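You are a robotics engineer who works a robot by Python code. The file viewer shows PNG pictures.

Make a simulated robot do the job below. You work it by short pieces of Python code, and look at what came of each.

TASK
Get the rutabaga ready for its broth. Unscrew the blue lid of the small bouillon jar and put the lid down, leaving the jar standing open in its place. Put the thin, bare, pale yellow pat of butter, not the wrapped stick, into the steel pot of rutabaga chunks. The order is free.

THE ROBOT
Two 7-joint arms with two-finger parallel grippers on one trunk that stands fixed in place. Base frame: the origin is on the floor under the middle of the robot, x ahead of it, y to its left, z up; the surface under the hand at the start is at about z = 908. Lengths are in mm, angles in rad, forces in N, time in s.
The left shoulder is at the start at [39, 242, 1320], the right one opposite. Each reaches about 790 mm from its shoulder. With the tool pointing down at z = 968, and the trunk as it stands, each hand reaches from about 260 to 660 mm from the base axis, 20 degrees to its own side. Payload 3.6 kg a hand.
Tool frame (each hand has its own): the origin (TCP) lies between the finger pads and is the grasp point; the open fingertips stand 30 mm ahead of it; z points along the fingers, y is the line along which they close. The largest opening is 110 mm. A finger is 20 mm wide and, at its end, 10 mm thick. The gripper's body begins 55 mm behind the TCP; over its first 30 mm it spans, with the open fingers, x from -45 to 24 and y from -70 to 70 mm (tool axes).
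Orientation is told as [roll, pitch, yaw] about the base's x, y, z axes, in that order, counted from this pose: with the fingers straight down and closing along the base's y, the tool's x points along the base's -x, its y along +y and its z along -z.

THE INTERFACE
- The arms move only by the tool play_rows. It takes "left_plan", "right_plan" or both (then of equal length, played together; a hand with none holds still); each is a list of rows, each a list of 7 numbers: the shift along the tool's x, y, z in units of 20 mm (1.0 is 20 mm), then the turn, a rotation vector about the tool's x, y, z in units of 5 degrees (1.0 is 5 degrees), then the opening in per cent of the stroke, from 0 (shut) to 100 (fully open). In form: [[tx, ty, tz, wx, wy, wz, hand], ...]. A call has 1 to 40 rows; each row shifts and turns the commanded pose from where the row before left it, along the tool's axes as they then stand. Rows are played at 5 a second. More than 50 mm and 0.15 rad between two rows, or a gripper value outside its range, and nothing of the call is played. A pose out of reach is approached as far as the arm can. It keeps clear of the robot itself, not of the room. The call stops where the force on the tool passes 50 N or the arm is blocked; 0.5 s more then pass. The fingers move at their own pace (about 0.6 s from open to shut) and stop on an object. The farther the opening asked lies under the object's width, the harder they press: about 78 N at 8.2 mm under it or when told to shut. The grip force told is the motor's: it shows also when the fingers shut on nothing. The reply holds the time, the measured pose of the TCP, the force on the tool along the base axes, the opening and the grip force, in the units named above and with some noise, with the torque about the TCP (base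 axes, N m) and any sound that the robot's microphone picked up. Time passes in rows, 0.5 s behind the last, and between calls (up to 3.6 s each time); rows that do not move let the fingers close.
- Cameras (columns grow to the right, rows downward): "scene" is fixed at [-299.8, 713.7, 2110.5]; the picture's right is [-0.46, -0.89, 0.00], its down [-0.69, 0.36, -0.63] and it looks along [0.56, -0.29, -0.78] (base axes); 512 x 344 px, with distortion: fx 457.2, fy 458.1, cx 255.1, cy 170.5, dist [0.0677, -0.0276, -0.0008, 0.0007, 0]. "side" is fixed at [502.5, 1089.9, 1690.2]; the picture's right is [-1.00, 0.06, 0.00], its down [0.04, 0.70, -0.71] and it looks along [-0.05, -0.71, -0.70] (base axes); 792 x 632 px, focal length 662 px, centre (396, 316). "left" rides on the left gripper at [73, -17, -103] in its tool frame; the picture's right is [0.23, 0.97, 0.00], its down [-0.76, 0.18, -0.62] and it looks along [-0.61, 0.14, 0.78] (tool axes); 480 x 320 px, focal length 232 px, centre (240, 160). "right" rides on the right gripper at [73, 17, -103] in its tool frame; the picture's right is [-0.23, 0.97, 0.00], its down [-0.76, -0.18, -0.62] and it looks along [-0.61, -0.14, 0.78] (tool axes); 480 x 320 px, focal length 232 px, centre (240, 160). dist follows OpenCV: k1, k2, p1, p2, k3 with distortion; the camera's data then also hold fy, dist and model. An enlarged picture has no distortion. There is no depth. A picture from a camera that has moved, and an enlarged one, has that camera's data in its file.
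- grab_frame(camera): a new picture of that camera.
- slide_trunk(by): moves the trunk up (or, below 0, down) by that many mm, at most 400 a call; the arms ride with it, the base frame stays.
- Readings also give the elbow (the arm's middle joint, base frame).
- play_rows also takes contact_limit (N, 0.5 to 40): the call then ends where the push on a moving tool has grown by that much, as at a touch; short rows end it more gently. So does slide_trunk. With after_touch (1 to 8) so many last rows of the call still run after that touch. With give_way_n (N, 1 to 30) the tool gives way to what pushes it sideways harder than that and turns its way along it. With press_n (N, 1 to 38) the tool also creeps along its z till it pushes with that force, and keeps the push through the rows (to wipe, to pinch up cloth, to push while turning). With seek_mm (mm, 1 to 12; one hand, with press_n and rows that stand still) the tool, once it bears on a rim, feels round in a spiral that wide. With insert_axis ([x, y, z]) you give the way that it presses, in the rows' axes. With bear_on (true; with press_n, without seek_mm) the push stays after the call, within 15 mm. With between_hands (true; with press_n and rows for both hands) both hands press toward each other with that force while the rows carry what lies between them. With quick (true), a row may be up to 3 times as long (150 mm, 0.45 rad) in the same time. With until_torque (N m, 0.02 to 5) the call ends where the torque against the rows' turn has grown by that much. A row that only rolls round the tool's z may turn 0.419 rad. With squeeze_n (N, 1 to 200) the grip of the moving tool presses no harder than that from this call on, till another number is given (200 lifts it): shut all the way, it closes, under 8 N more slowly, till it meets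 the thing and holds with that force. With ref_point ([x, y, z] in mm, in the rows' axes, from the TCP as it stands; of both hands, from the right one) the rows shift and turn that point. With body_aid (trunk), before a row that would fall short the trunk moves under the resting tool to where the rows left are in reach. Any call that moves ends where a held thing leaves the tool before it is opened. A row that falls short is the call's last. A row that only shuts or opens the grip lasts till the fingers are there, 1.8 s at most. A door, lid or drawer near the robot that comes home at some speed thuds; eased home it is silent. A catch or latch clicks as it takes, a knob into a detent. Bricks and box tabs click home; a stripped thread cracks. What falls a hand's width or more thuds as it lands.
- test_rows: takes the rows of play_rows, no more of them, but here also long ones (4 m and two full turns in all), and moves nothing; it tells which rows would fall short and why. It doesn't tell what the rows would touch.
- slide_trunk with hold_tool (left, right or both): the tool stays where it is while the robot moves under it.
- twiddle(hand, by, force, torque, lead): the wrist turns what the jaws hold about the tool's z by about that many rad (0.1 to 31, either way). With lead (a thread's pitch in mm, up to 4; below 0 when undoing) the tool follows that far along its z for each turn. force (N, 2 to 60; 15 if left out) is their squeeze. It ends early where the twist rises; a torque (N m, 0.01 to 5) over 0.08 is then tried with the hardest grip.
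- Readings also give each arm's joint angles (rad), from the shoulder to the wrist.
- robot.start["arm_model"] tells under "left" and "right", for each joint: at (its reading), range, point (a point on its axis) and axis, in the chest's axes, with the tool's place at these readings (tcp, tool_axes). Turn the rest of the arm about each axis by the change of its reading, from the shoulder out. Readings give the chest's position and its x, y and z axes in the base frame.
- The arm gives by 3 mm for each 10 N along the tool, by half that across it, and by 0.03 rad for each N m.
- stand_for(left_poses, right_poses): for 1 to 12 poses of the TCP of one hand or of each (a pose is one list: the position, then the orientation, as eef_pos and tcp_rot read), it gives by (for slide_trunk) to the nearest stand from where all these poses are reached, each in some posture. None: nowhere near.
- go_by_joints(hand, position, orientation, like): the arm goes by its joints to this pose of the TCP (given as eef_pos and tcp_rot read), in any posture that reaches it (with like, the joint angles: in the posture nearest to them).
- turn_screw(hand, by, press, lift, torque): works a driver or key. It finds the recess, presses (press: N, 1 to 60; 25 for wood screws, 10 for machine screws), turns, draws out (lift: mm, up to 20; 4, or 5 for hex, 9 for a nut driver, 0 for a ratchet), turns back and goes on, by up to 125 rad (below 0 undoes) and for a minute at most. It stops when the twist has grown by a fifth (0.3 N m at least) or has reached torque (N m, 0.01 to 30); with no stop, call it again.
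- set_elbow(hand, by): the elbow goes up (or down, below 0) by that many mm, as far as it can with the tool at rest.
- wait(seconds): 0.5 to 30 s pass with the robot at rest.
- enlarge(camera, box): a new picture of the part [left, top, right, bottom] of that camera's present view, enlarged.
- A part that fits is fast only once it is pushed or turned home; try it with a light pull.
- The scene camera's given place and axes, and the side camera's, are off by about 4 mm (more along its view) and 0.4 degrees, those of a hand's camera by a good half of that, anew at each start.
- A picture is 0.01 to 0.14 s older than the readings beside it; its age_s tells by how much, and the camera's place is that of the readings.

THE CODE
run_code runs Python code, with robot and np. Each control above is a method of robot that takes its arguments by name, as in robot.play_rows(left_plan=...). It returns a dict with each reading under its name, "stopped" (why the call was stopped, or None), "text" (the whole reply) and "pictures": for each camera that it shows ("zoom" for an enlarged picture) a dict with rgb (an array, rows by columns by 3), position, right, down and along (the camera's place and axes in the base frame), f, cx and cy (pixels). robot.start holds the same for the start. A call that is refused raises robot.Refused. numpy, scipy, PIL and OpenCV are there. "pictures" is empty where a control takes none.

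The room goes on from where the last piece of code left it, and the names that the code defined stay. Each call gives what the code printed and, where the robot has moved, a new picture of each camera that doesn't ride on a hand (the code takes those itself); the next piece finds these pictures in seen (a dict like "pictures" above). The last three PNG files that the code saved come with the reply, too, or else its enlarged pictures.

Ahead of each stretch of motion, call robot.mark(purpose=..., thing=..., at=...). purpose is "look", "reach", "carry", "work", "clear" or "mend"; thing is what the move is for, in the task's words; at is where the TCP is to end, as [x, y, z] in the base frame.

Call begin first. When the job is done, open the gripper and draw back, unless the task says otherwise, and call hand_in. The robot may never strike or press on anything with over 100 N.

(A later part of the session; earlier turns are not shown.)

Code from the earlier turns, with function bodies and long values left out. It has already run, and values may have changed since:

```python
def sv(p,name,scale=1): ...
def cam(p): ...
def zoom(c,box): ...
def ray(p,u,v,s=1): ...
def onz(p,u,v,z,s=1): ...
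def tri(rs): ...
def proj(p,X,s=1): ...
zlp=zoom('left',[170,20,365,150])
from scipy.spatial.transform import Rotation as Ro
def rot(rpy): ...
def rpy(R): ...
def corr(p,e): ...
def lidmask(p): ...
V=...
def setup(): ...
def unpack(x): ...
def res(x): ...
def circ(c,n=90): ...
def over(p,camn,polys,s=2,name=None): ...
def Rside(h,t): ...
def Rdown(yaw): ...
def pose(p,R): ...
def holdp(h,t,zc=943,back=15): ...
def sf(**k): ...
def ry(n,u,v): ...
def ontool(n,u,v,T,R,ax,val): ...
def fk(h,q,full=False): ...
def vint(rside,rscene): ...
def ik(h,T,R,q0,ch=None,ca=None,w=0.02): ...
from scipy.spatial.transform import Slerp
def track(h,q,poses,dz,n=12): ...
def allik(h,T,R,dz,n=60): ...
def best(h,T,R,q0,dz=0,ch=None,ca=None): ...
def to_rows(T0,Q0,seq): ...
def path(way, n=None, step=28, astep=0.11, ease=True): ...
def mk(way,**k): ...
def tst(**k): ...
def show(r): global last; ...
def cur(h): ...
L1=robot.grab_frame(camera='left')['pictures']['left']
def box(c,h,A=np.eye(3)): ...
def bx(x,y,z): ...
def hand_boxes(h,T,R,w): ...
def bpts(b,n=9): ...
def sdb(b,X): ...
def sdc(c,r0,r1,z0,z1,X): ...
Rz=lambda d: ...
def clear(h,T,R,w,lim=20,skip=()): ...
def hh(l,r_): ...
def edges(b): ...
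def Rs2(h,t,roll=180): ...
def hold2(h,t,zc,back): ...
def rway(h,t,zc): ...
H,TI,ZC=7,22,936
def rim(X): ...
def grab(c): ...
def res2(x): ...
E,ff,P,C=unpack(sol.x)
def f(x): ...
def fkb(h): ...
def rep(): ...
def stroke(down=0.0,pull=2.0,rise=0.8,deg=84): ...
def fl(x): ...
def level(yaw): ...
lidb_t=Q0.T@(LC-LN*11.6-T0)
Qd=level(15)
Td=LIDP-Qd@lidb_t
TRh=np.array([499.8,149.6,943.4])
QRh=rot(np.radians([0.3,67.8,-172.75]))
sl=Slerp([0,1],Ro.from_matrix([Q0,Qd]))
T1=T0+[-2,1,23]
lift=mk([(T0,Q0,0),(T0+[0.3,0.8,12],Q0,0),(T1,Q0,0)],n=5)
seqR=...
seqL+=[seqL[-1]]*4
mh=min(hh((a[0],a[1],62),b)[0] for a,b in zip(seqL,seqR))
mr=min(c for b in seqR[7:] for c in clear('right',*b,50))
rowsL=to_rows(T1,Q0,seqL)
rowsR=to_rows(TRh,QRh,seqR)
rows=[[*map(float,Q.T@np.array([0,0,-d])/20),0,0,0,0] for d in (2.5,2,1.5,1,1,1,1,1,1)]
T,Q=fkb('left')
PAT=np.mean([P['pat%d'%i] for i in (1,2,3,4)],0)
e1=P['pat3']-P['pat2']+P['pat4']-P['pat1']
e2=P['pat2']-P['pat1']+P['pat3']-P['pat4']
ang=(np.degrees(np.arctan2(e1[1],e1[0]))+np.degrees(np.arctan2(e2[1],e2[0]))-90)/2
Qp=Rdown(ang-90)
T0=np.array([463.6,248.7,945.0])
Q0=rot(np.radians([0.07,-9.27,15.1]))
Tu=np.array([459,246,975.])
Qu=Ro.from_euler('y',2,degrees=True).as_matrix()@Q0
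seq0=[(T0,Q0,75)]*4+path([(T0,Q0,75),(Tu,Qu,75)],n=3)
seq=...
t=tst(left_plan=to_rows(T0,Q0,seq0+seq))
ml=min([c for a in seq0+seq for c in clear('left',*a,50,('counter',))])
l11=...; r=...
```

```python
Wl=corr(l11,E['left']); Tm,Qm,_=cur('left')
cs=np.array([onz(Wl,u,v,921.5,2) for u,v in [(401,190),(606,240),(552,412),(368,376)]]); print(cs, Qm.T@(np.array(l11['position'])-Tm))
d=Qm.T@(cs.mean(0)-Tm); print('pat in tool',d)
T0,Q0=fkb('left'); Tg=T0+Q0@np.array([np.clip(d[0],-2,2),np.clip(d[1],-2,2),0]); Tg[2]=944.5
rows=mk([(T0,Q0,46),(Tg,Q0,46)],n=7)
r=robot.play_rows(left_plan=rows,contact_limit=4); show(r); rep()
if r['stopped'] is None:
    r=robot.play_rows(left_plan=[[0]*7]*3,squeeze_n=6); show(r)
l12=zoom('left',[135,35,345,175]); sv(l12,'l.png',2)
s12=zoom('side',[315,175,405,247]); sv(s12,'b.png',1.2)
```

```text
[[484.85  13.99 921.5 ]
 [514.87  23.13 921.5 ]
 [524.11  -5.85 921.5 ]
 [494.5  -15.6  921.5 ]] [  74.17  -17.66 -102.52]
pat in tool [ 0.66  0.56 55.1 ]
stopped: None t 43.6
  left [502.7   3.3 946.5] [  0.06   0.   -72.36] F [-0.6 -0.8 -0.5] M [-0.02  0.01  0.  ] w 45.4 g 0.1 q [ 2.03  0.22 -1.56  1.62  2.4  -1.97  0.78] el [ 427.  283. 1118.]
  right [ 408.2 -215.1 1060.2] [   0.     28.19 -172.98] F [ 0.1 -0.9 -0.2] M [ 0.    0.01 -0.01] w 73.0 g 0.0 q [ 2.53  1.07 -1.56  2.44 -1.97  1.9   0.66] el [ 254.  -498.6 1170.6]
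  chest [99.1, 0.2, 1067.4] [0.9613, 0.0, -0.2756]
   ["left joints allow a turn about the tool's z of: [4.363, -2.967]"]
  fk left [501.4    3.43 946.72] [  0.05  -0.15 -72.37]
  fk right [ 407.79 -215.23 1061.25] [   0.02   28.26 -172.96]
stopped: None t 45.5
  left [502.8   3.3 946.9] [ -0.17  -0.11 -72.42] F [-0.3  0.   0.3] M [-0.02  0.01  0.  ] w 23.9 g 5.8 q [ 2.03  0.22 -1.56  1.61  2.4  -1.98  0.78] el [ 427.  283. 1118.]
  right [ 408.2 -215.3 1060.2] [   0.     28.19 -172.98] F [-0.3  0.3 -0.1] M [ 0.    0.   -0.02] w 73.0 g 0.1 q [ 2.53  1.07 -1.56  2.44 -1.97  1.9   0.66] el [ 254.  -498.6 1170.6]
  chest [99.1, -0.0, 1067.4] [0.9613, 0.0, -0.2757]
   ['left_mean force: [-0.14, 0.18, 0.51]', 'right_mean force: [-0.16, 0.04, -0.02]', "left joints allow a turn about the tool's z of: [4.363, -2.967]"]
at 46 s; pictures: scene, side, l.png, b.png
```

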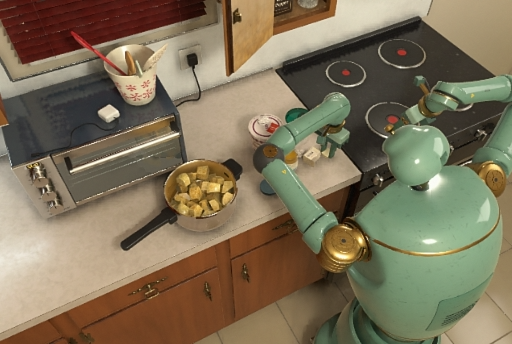

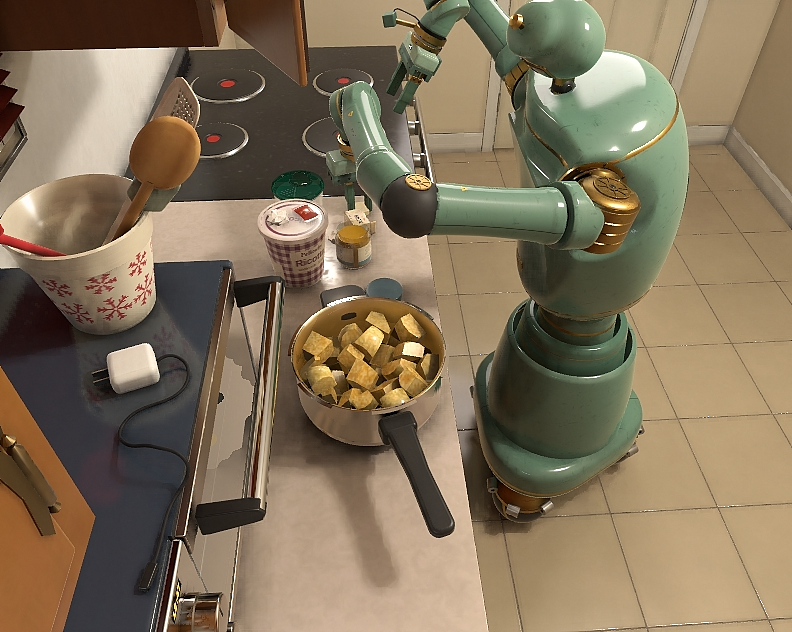

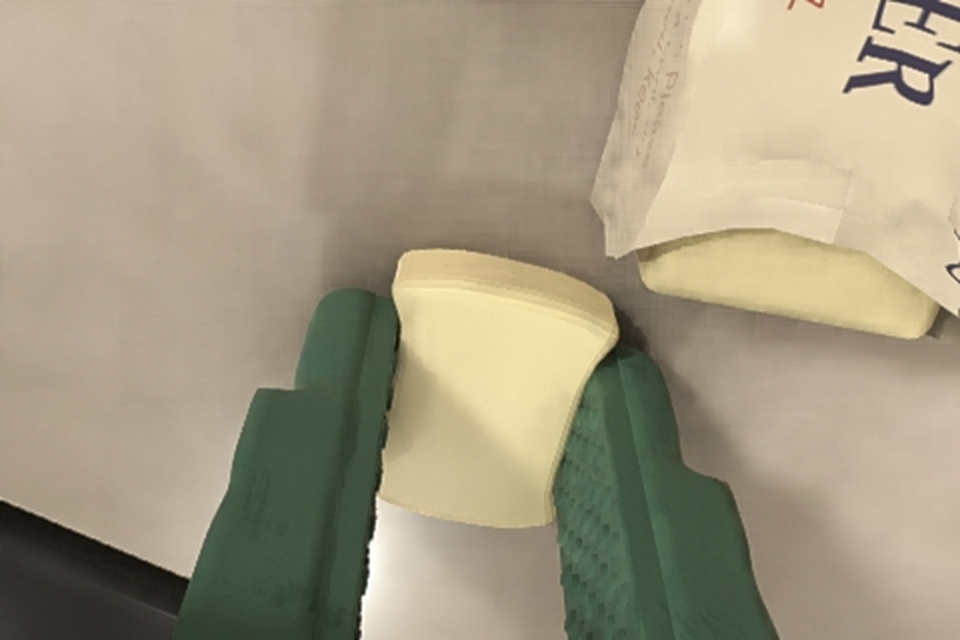

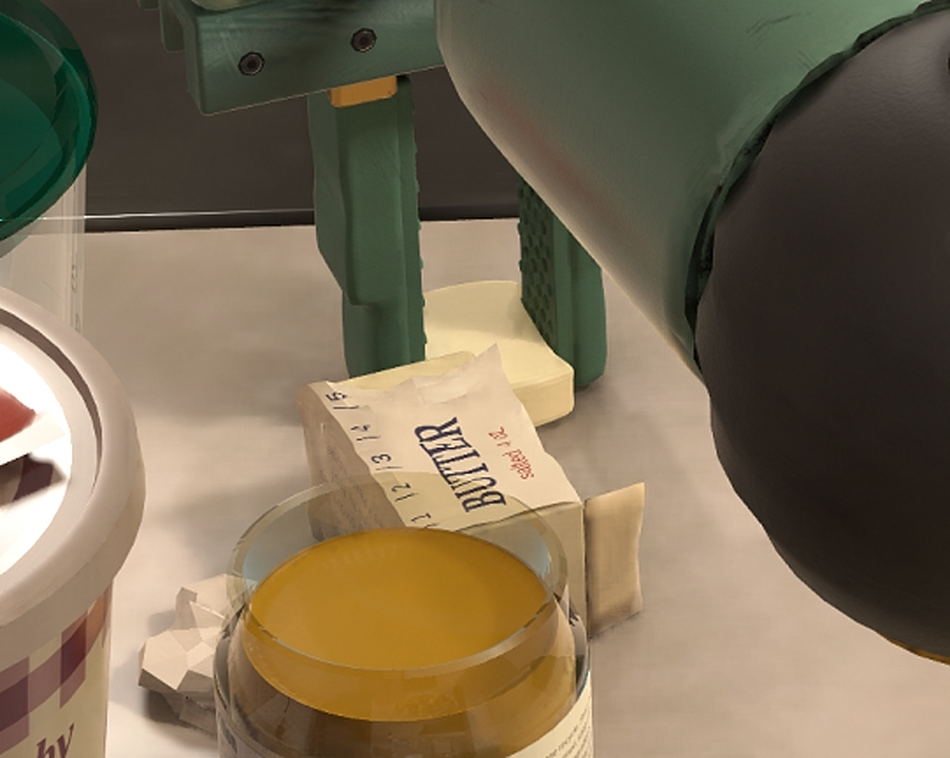

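```python
T0=np.array([502.5,3.3,946.6]); Q0=Rdown(-72.4); Tu=np.array([500,3,980.])
lift=[[0]*7]+mk([(T0,Q0,0),(Tu,Q0,0)],n=4)
TP=np.array([480,455,1056.])
seq=path([(Tu,Q0,0),(np.array([478,30,1022.]),Rdown(-71),0),(np.array([445,150,1050.]),Rdown(-67),0),(np.array([455,310,1064.]),Rdown(-62),0),(np.array([474,420,1064.]),Rdown(-58),0),(TP,Rdown(-57),0)],n=24)
rows=to_rows(Tu,Q0,seq); t=tst(left_plan=lift+rows); print(t)
ml=sorted([c for a in seq for c in clear('left',a[0],a[1],28,50,('counter','pot'))])[:4]; print(ml)
if t.startswith('every') and ml[0][0]>12:
    robot.mark(purpose='carry',thing='pat of butter',at=[480,457,1028])
    r=robot.play_rows(left_plan=lift,squeeze_n=3); show(r)
    if r['stopped'] is None and 18<r['left_width']<32 and r['left_grasp_force']>1.5:
        r=robot.play_rows(left_plan=rows); show(r); rep()
    L13=grab('left'); l13=zoom('left',[120,20,375,190]); sv(l13,'l.png',2)
    s13=zoom('side',[270,270,470,460]); sv(s13,'b.png',1.3)
```

```text
every row is in reach
[(18.0, 'tipA', 'rim'), (18.0, 'tipB', 'rim'), (19.6, 'tipA', 'rim'), (21.0, 'tipB', 'rim')]
stopped: None t 46.9
  left [499.3   3.2 978.3] [ -0.17  -0.11 -72.42] F [-0.6 -0.1  0.2] M [ 0.   -0.03  0.  ] w 23.5 g 2.9 q [ 2.11  0.22 -1.55  1.59  2.5  -2.01  0.79] el [ 416.7  282.3 1144.3]
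  right [ 408.1 -215.2 1060.3] [   0.     28.19 -172.98] F [0.1 0.3 0.6] M [ 0.01  0.01 -0.01] w 73.0 g 0.0 q [ 2.53  1.07 -1.56  2.44 -1.97  1.9   0.66] el [ 254.  -498.6 1170.6]
  chest [99.0, 0.1, 1067.4] [0.9613, 0.0, -0.2755]
   ["left joints allow a turn about the tool's z of: [4.363, -2.793]"]
stopped: None t 52.0
  left [ 479.8  456.8 1052.7] [ -0.34  -0.29 -56.89] F [-0.3 -0.3  0.2] M [-0.01  0.04  0.05] w 23.5 g 2.4 q [ 2.53  1.25 -1.84  1.61  2.81 -2.52  0.38] el [ 220.7  529.2 1135.7]
  right [ 408.1 -215.1 1060.3] [   0.     28.19 -172.98] F [-0.3 -0.1  0.3] M [-0.01  0.01 -0.05] w 73.0 g 0.0 q [ 2.53  1.07 -1.55  2.44 -1.97  1.9   0.65] el [ 252.9 -502.6 1172.8]
  chest [101.2, 1.1, 1066.0] [0.9609, 0.0, -0.2769]
   ["left joints allow a turn about the tool's z of: [3.491, -2.793]"]
  fk left [ 479.79  456.67 1053.05] [ -0.29  -0.24 -56.84]
  fk right [ 409.34 -214.59 1060.59] [   0.04   28.19 -173.  ]
at 52 s; pictures: scene, side, l.png, b.png
```

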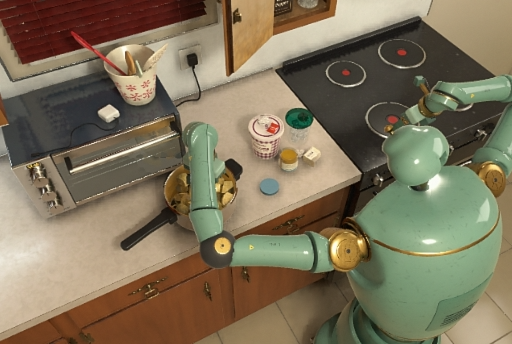

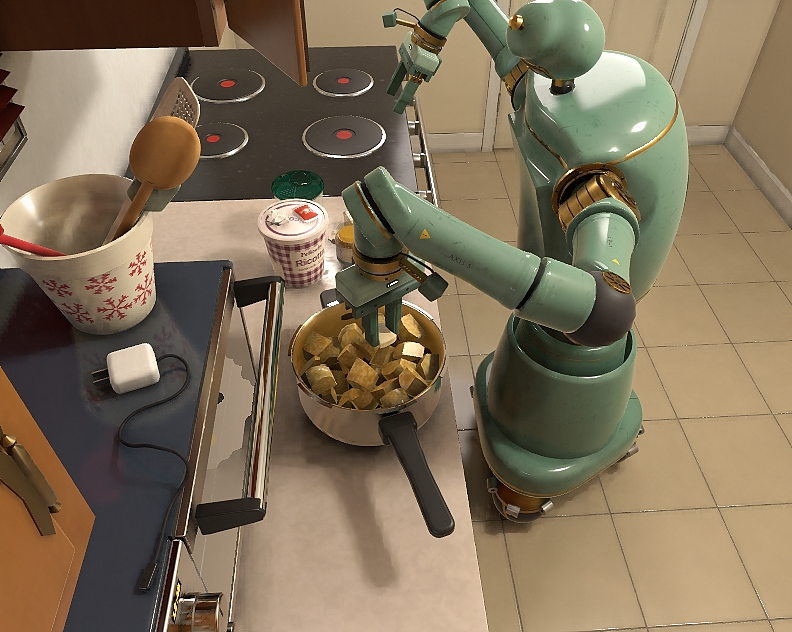

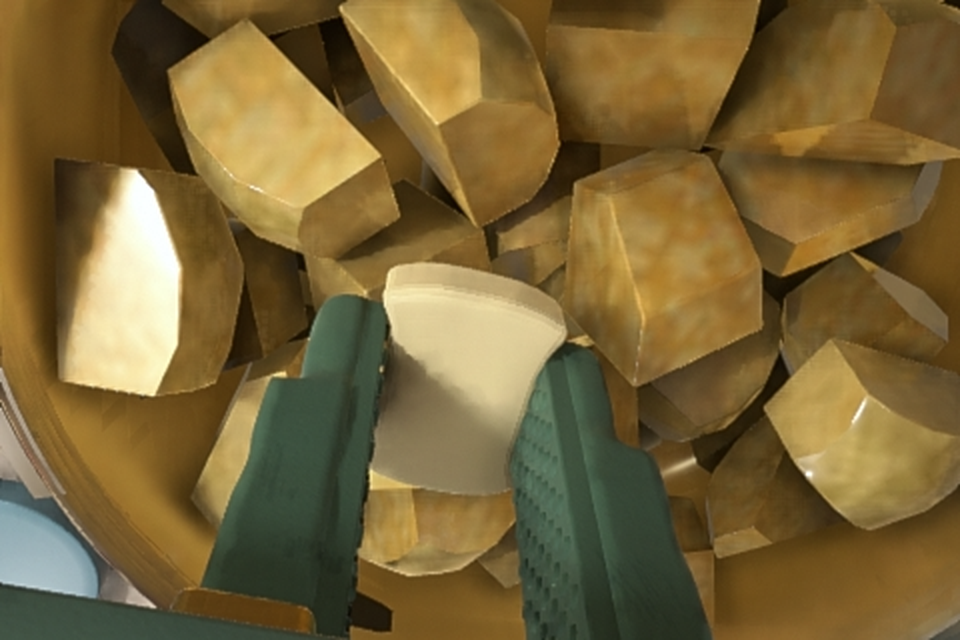

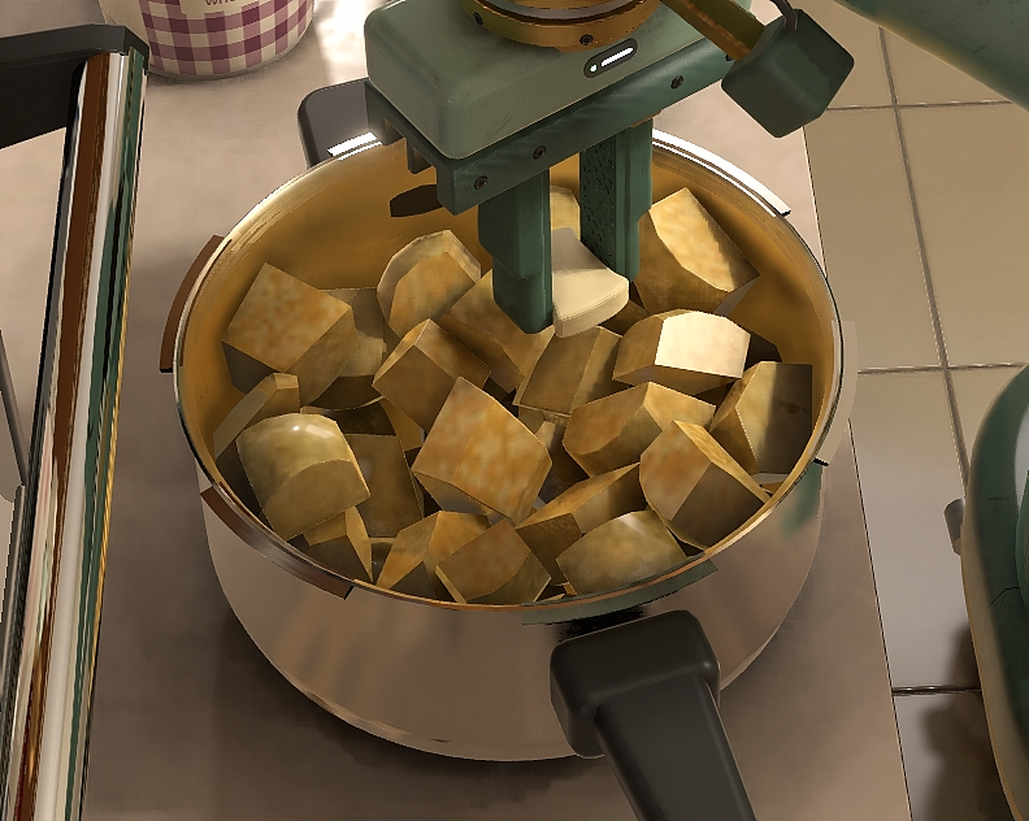

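```python
V.update(l13=(l13,2,'left'),L1=(L1,2,'left')); W={n:corr(v[0],E[v[2]]) for n,v in V.items()}
for k,l in dict(C1=[('l13',636,387),('zlp',416,345),('zp',461,378)],C2=[('l13',575,183),('zlp',474,311),('zp',551,455)],E1=[('l13',438,124),('zlp',490,252),('zp',650,381)],E2=[('l13',476,226),('zlp',433,285)],
  D1=[('l13',383,158),('zlp',461,232),('zp',655,362)],D2=[('l13',302,209),('zlp',424,218),('zp',665,320)],D3=[('l13',399,216),('zlp',424,249),('zp',614,378)],A1=[('zlp',402,318),('L1',553,350),('zp',527,377)],A2=[('zlp',328,264),('L1',470,306),('zp',574,283)],A3=[('zlp',340,390),('zp',446,316)],
  low=[('l13',403,180),('zlp',425,255),('zp',620,335)],low2=[('l13',486,231),('zlp',431,285),('zp',568,413)]).items():
    print(k,tri([ry(*a) for a in l]),tri([ry(*a) for a in l[:2]]))
Tt=np.array([475,455,1029.]); B=hand_boxes('left',Tt,Rdown(-57),36)
foot=[[Tt+Rdown(-57)@np.array([x,y,30]) for x,y in c] for c in ([(-10,12),(10,12),(10,28),(-10,28),(-10,12)],[(-10,-12),(10,-12),(10,-28),(-10,-28),(-10,-12)],[(-18,-14),(18,-14),(18,14),(-18,14),(-18,-14)])]
over(zlp,'left',foot,2,'a.png')
```

```text
C1 (array([511.1, 466.3, 990. ]), [11.4, 14.1, 3.6]) (array([506.9, 467. , 994.8]), [12.6, 12.6])
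C2 (array([485.5, 484.3, 972. ]), [1.3, 1.5, 0.6]) (array([486.8, 484.7, 967.4]), [1.2, 1.2])
E1 (array([453.4, 477.8, 999.2]), [1.5, 1.3, 0.3]) (array([454.1, 477.9, 996.2]), [1.3, 1.3])
E2 (array([478.8, 464.6, 970.6]), [0.8, 0.8]) (array([478.8, 464.6, 970.6]), [0.8, 0.8])
D1 (array([450.8, 465.9, 994.6]), [2.3, 2.1, 0.6]) (array([451.8, 465.9, 990.3]), [1.9, 1.9])
D2 (array([447. , 450.5, 998.4]), [1.6, 1.0, 0.7]) (array([447.8, 450.3, 995.9]), [1.2, 1.2])
D3 (array([464. , 456.3, 977.7]), [1.5, 1.1, 0.5]) (array([464.6, 456.2, 976.2]), [1.3, 1.3])
A1 (array([491.9, 455.5, 979.3]), [1.2, 0.9, 0.6]) (array([488.7, 453.9, 985.5]), [0.1, 0.1])
A2 (array([475.2, 418. , 984.4]), [2.3, 2.4, 0.3]) (array([477.2, 418.4, 980.2]), [2.3, 2.3])
A3 (array([520. , 436.4, 991.5]), [1.6, 1.6]) (array([520. , 436.4, 991.5]), [1.6, 1.6])
low (array([459.9, 458.8, 995.5]), [7.6, 4.1, 4.4]) (array([465.1, 458.9, 969.3]), [2.4, 2.4])
low2 (array([479.9, 464.5, 970.2]), [2.1, 1.6, 0.6]) (array([481.4, 464.5, 966.1]), [1.7, 1.7])
at 52 s; pictures: a.png
```

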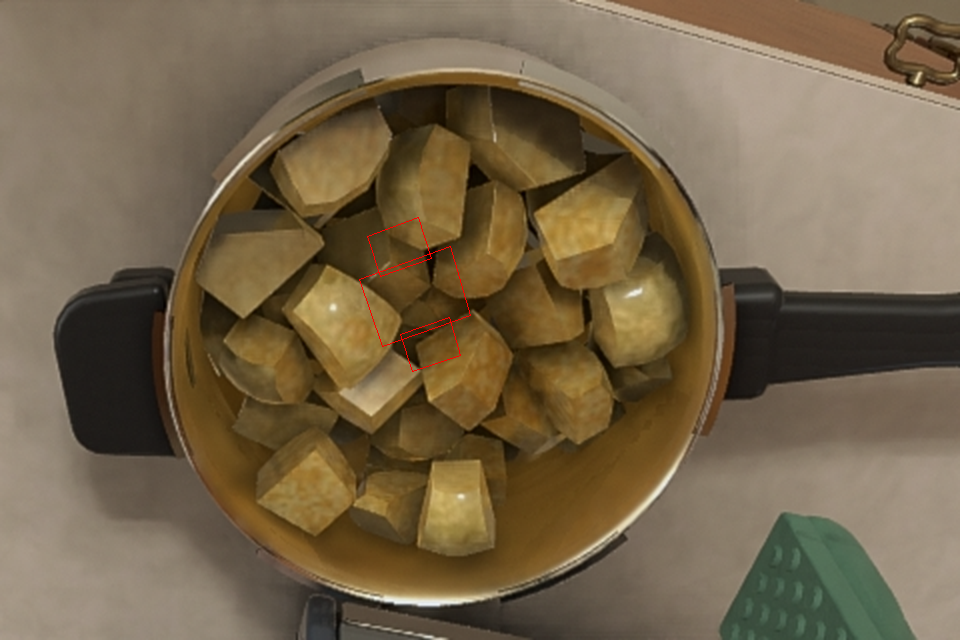

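```python
T0=np.array([479.8,456.7,1053.]); Q0=fkb('left')[1]; Tt=np.array([476,456,1027.])
r=robot.play_rows(left_plan=mk([(T0,Q0,0),(Tt,Q0,0)],n=6),contact_limit=2.5); show(r)
robot.mark(purpose='clear',thing='pat of butter',at=[450,360,1085])
r=robot.play_rows(left_plan=[[0]*6+[38/1.1]]*3); show(r)
l14=zoom('left',[120,20,375,190]); sv(l14,'l.png',2)
s14=zoom('side',[270,270,470,460]); sv(s14,'b.png',1.3)
```

```text
stopped: None t 53.6
  left [ 475.8  455.1 1027.2] [ -0.23  -0.29 -56.89] F [ 0.8 -0.7  0. ] M [ 0.    0.02 -0.01] w 23.5 g 1.9 q [ 2.47  1.29 -1.81  1.68  2.71 -2.43  0.34] el [ 212.9  536.3 1120.4]
  right [ 408.1 -215.  1060.3] [   0.     28.19 -172.98] F [-0.4  1.3 -0.1] M [-0.03 -0.01 -0.02] w 73.0 g 0.0 q [ 2.53  1.07 -1.55  2.44 -1.97  1.9   0.65] el [ 252.9 -502.6 1172.8]
  chest [101.2, 1.2, 1066.0] [0.9609, 0.0, -0.277]
   ["left joints allow a turn about the tool's z of: [3.491, -2.793]"]
stopped: None t 54.5
  left [ 476.2  454.9 1027.4] [ -0.23  -0.4  -56.84] F [ 1.1 -1.8  0.8] M [-0.05 -0.05  0.03] w 38.3 g 0.1 q [ 2.46  1.29 -1.81  1.67  2.71 -2.43  0.34] el [ 212.9  536.3 1120.4]
  right [ 408.3 -215.3 1060.2] [   0.     28.19 -172.98] F [ 0.  -0.2 -0.2] M [-0.04  0.   -0.01] w 73.0 g 0.1 q [ 2.53  1.07 -1.55  2.44 -1.97  1.9   0.65] el [ 252.9 -502.6 1172.8]
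  chest [101.4, 0.9, 1066.0] [0.9608, 0.0, -0.2771]
   ['left_mean force: [1.83, -1.01, 1.1]', 'right_mean force: [0.01, -0.08, -0.29]', "left joints allow a turn about the tool's z of: [3.491, -2.793]"]
at 54 s; pictures: scene, side, l.png, b.png
```

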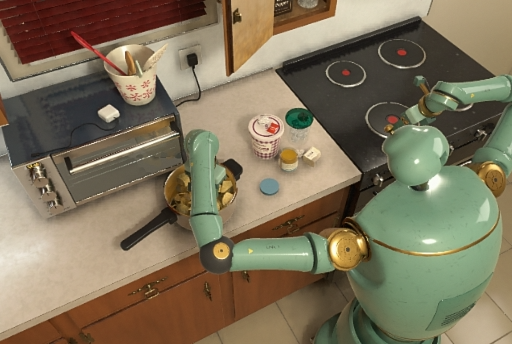

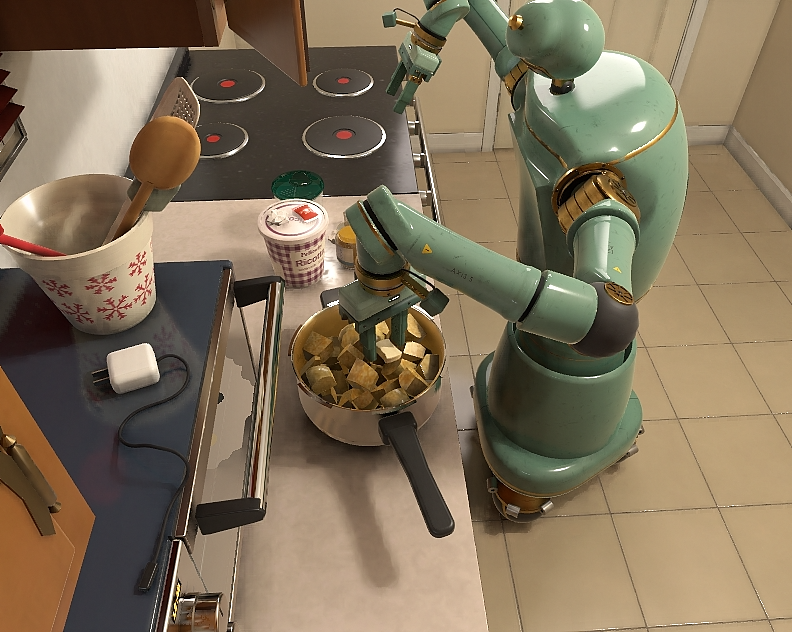

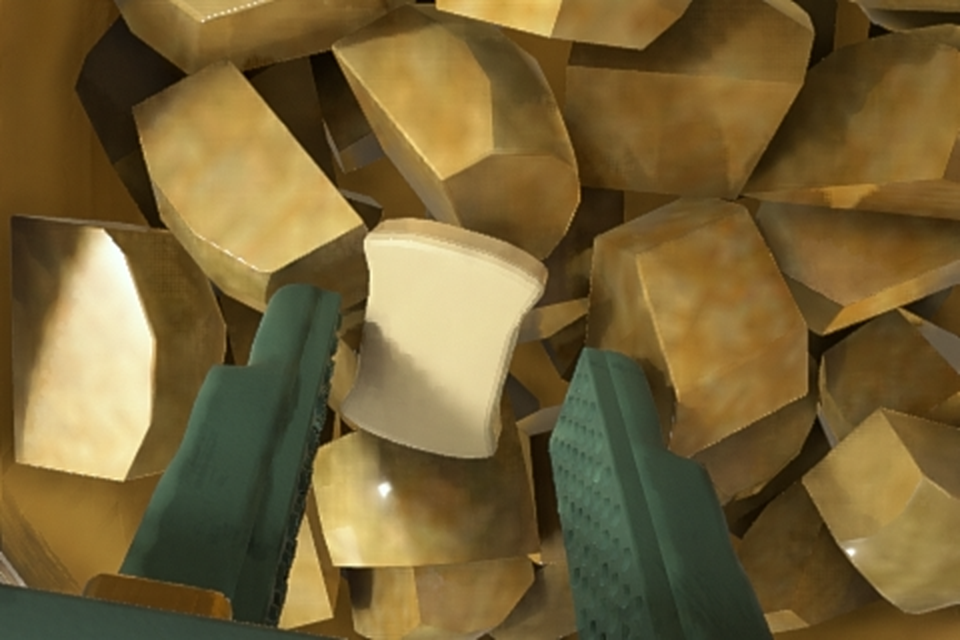

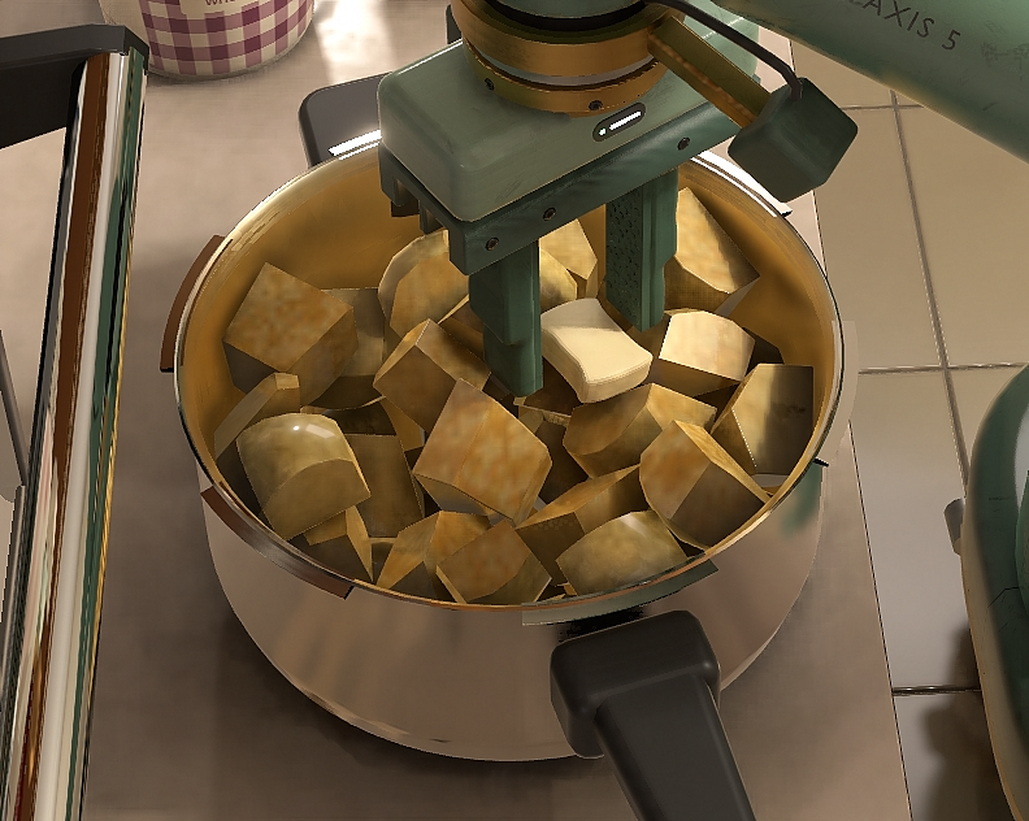

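```python
T0=np.array([476,455,1027.3]); Q0=fkb('left')[1]
lean=lambda d:Ro.from_euler('y',-d,degrees=True).as_matrix()
Te=np.array([405,420,1135.])
seq=path([(T0,Q0,38),(T0+[0,0,30],Q0,38),(np.array([455,445,1095.]),lean(12)@Rdown(-52),65),(Te,lean(25)@Rdown(-45),110)],n=12)
rows=to_rows(T0,Q0,seq); t=tst(left_plan=rows); print(t)
ml=sorted([c for a in seq for c in clear('left',*a,90,('counter','pot'))])[:3]; print(ml)
if t.startswith('every') and ml[0][0]>20:
    robot.mark(purpose='clear',thing='pat of butter',at=[float(a) for a in Te])
    r=robot.play_rows(left_plan=rows); show(r)
    s15=zoom('side',[270,270,470,460]); sv(s15,'a.png',1.3)
    z15=zoom('scene',[225,100,360,205]); sv(z15,'b.png',2)
    z16=zoom('side',[250,160,410,300]); over(z16,'side',[circ(C['jarb']),circ(C['tub']),circ(C['cup'])],1.2,'c.png')
```

```text
every row is in reach
[(44.4, 'tipB', 'rim'), (44.5, 'finB', 'rim'), (45.9, 'tipB', 'rim')]
stopped: None t 57.3
  left [ 404.1  418.9 1133.4] [ 18.39 -17.19 -48.13] F [-0.4  0.5 -0.1] M [ 0.   -0.02  0.  ] w 107.6 g 0.0 q [ 2.83  1.47 -1.67  2.03  2.81 -2.5   0.81] el [ 152.7  551.4 1110.3]
  right [ 408.  -214.9 1060.4] [   0.     28.19 -172.98] F [ 0.1 -1.1  1.4] M [-0.01 -0.03 -0.02] w 73.0 g 0.1 q [ 2.53  1.07 -1.55  2.44 -1.97  1.9   0.65] el [ 252.9 -502.6 1172.8]
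  chest [101.2, 1.2, 1066.0] [0.9609, 0.0, -0.2769]
   ["left joints allow a turn about the tool's z of: [3.84, -2.094]"]
at 57 s; pictures: scene, side, a.png, b.png, c.png
```

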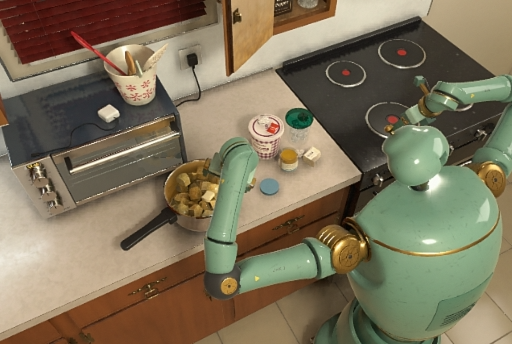

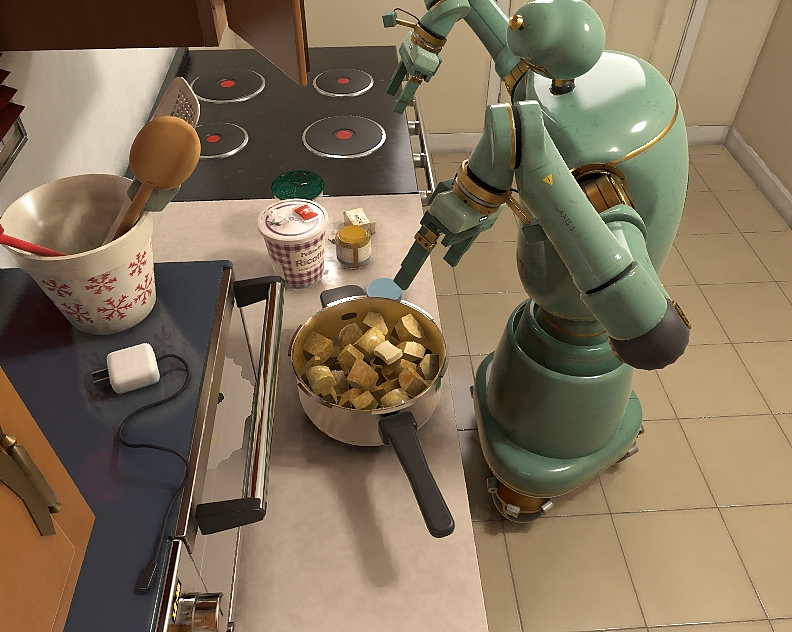

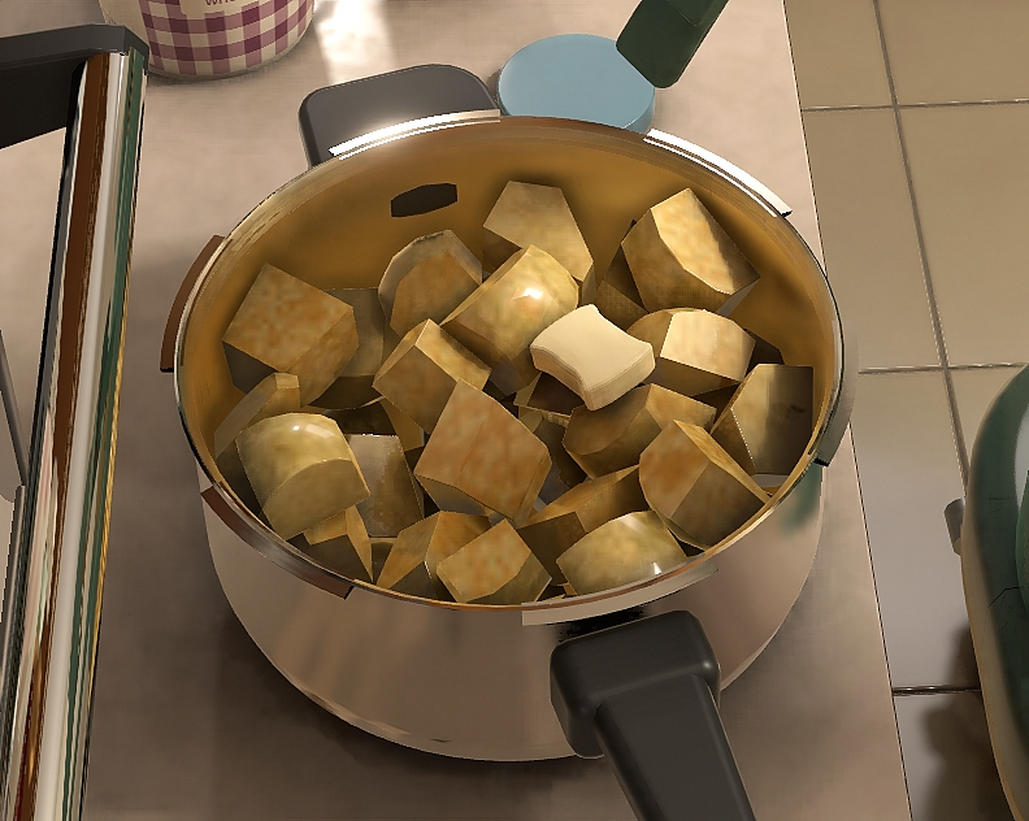

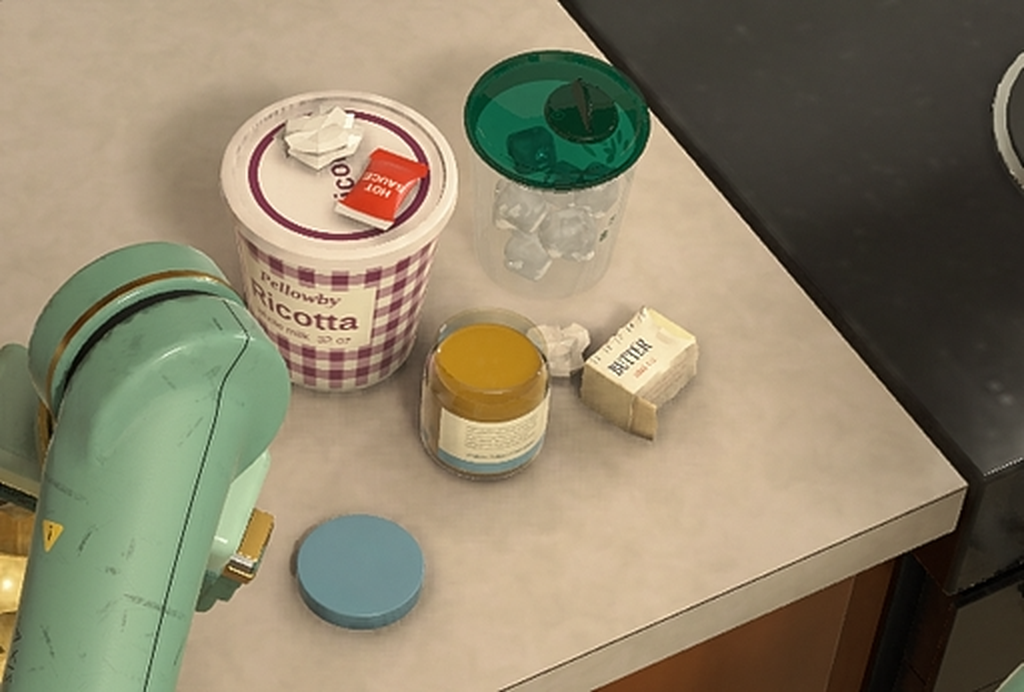

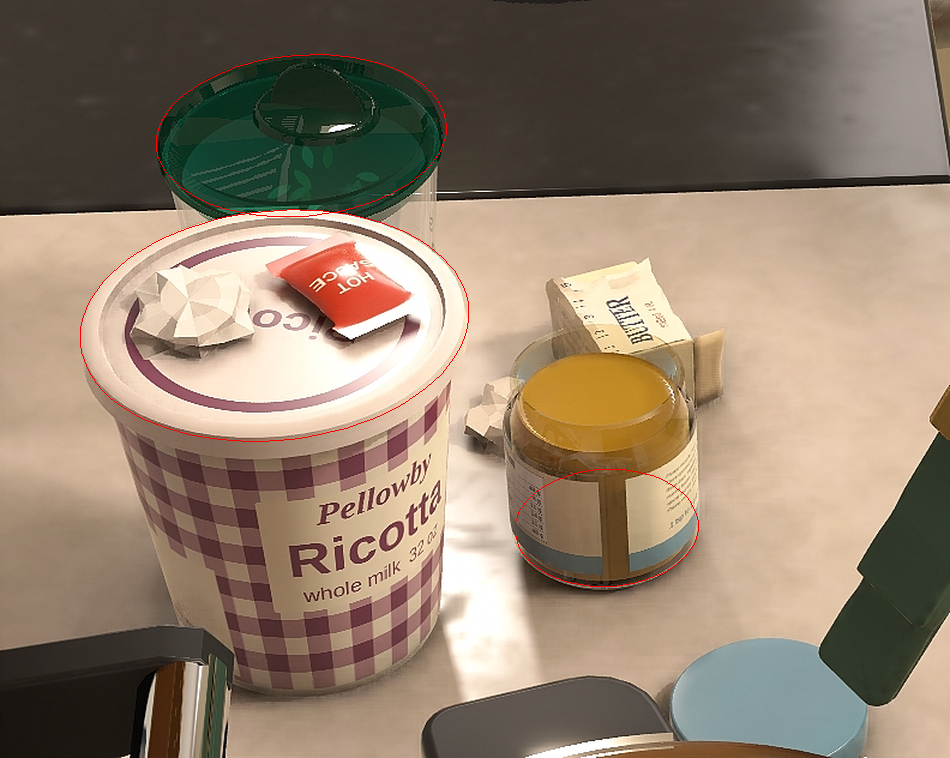

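```python
z17=zoom('scene',[160,160,250,221]); sv(z17,'a.png',2); L17=grab('left'); sv(L17,'l.png',2)
for z in (990,1000,1010,1020):
    X=onz(corr(s15,E['side']),592,347,z,1.3); print(z,X,proj(corr(z17,E['scene']),X,2),proj(corr(L17,E['left']),X,2))
```

```text
990 [470.64 453.07 990.  ] [[573.28 409.75]] [[530.82  84.8 ]]
1000 [ 471.09  462.18 1000.  ] [[538.21 399.38]] [[553.2   86.93]]
1010 [ 471.54  471.3  1010.  ] [[502.61 388.86]] [[577.07  89.2 ]]
1020 [ 471.99  480.42 1020.  ] [[466.47 378.18]] [[602.62  91.64]]
at 57 s; pictures: a.png, l.png
```

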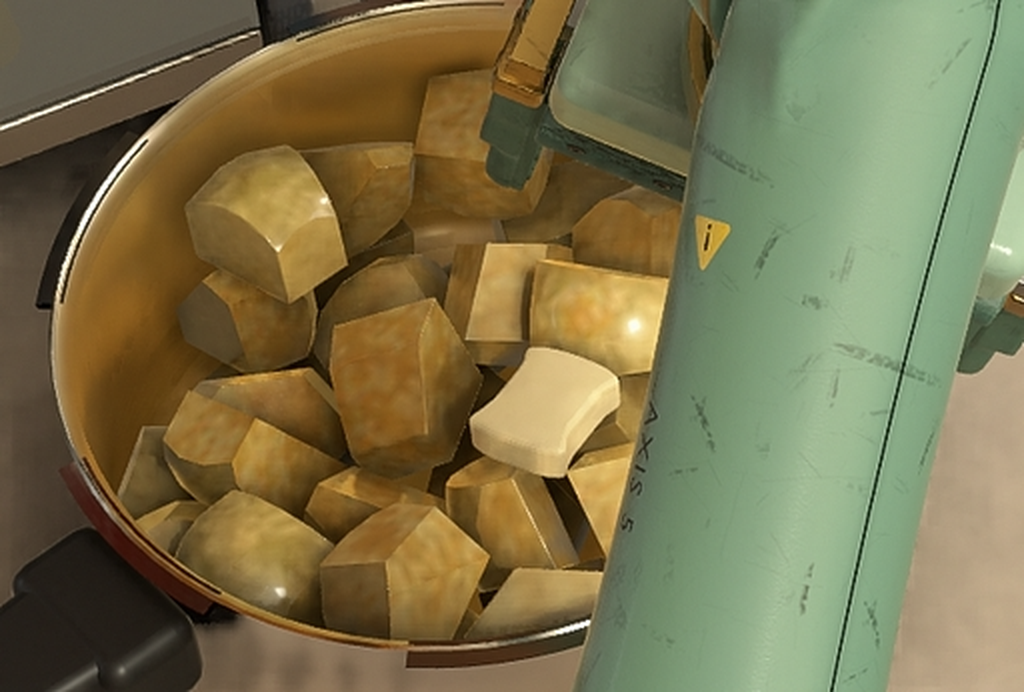

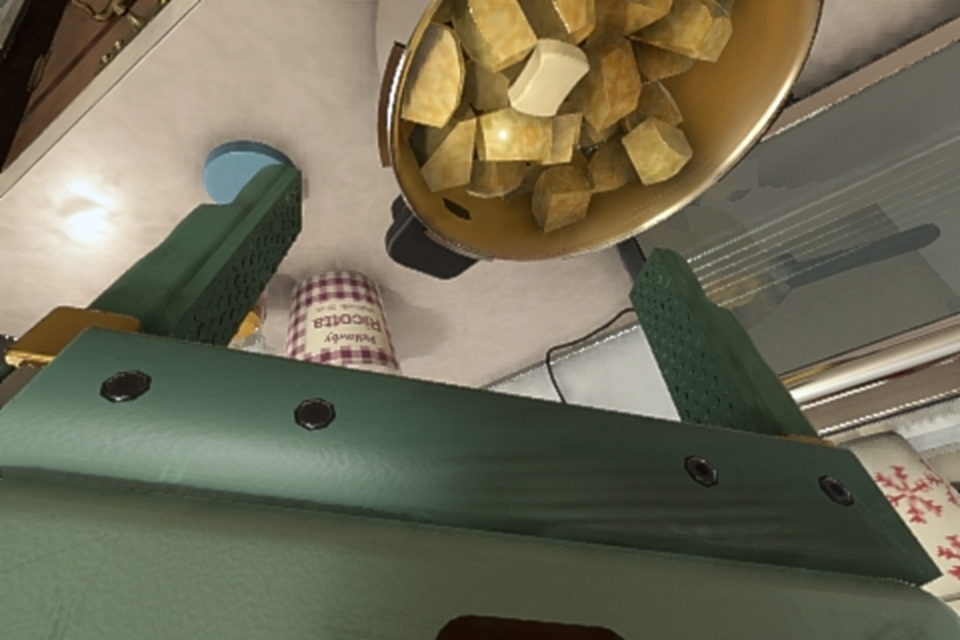

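Request:
hand_in()

```text
Handed in.
```

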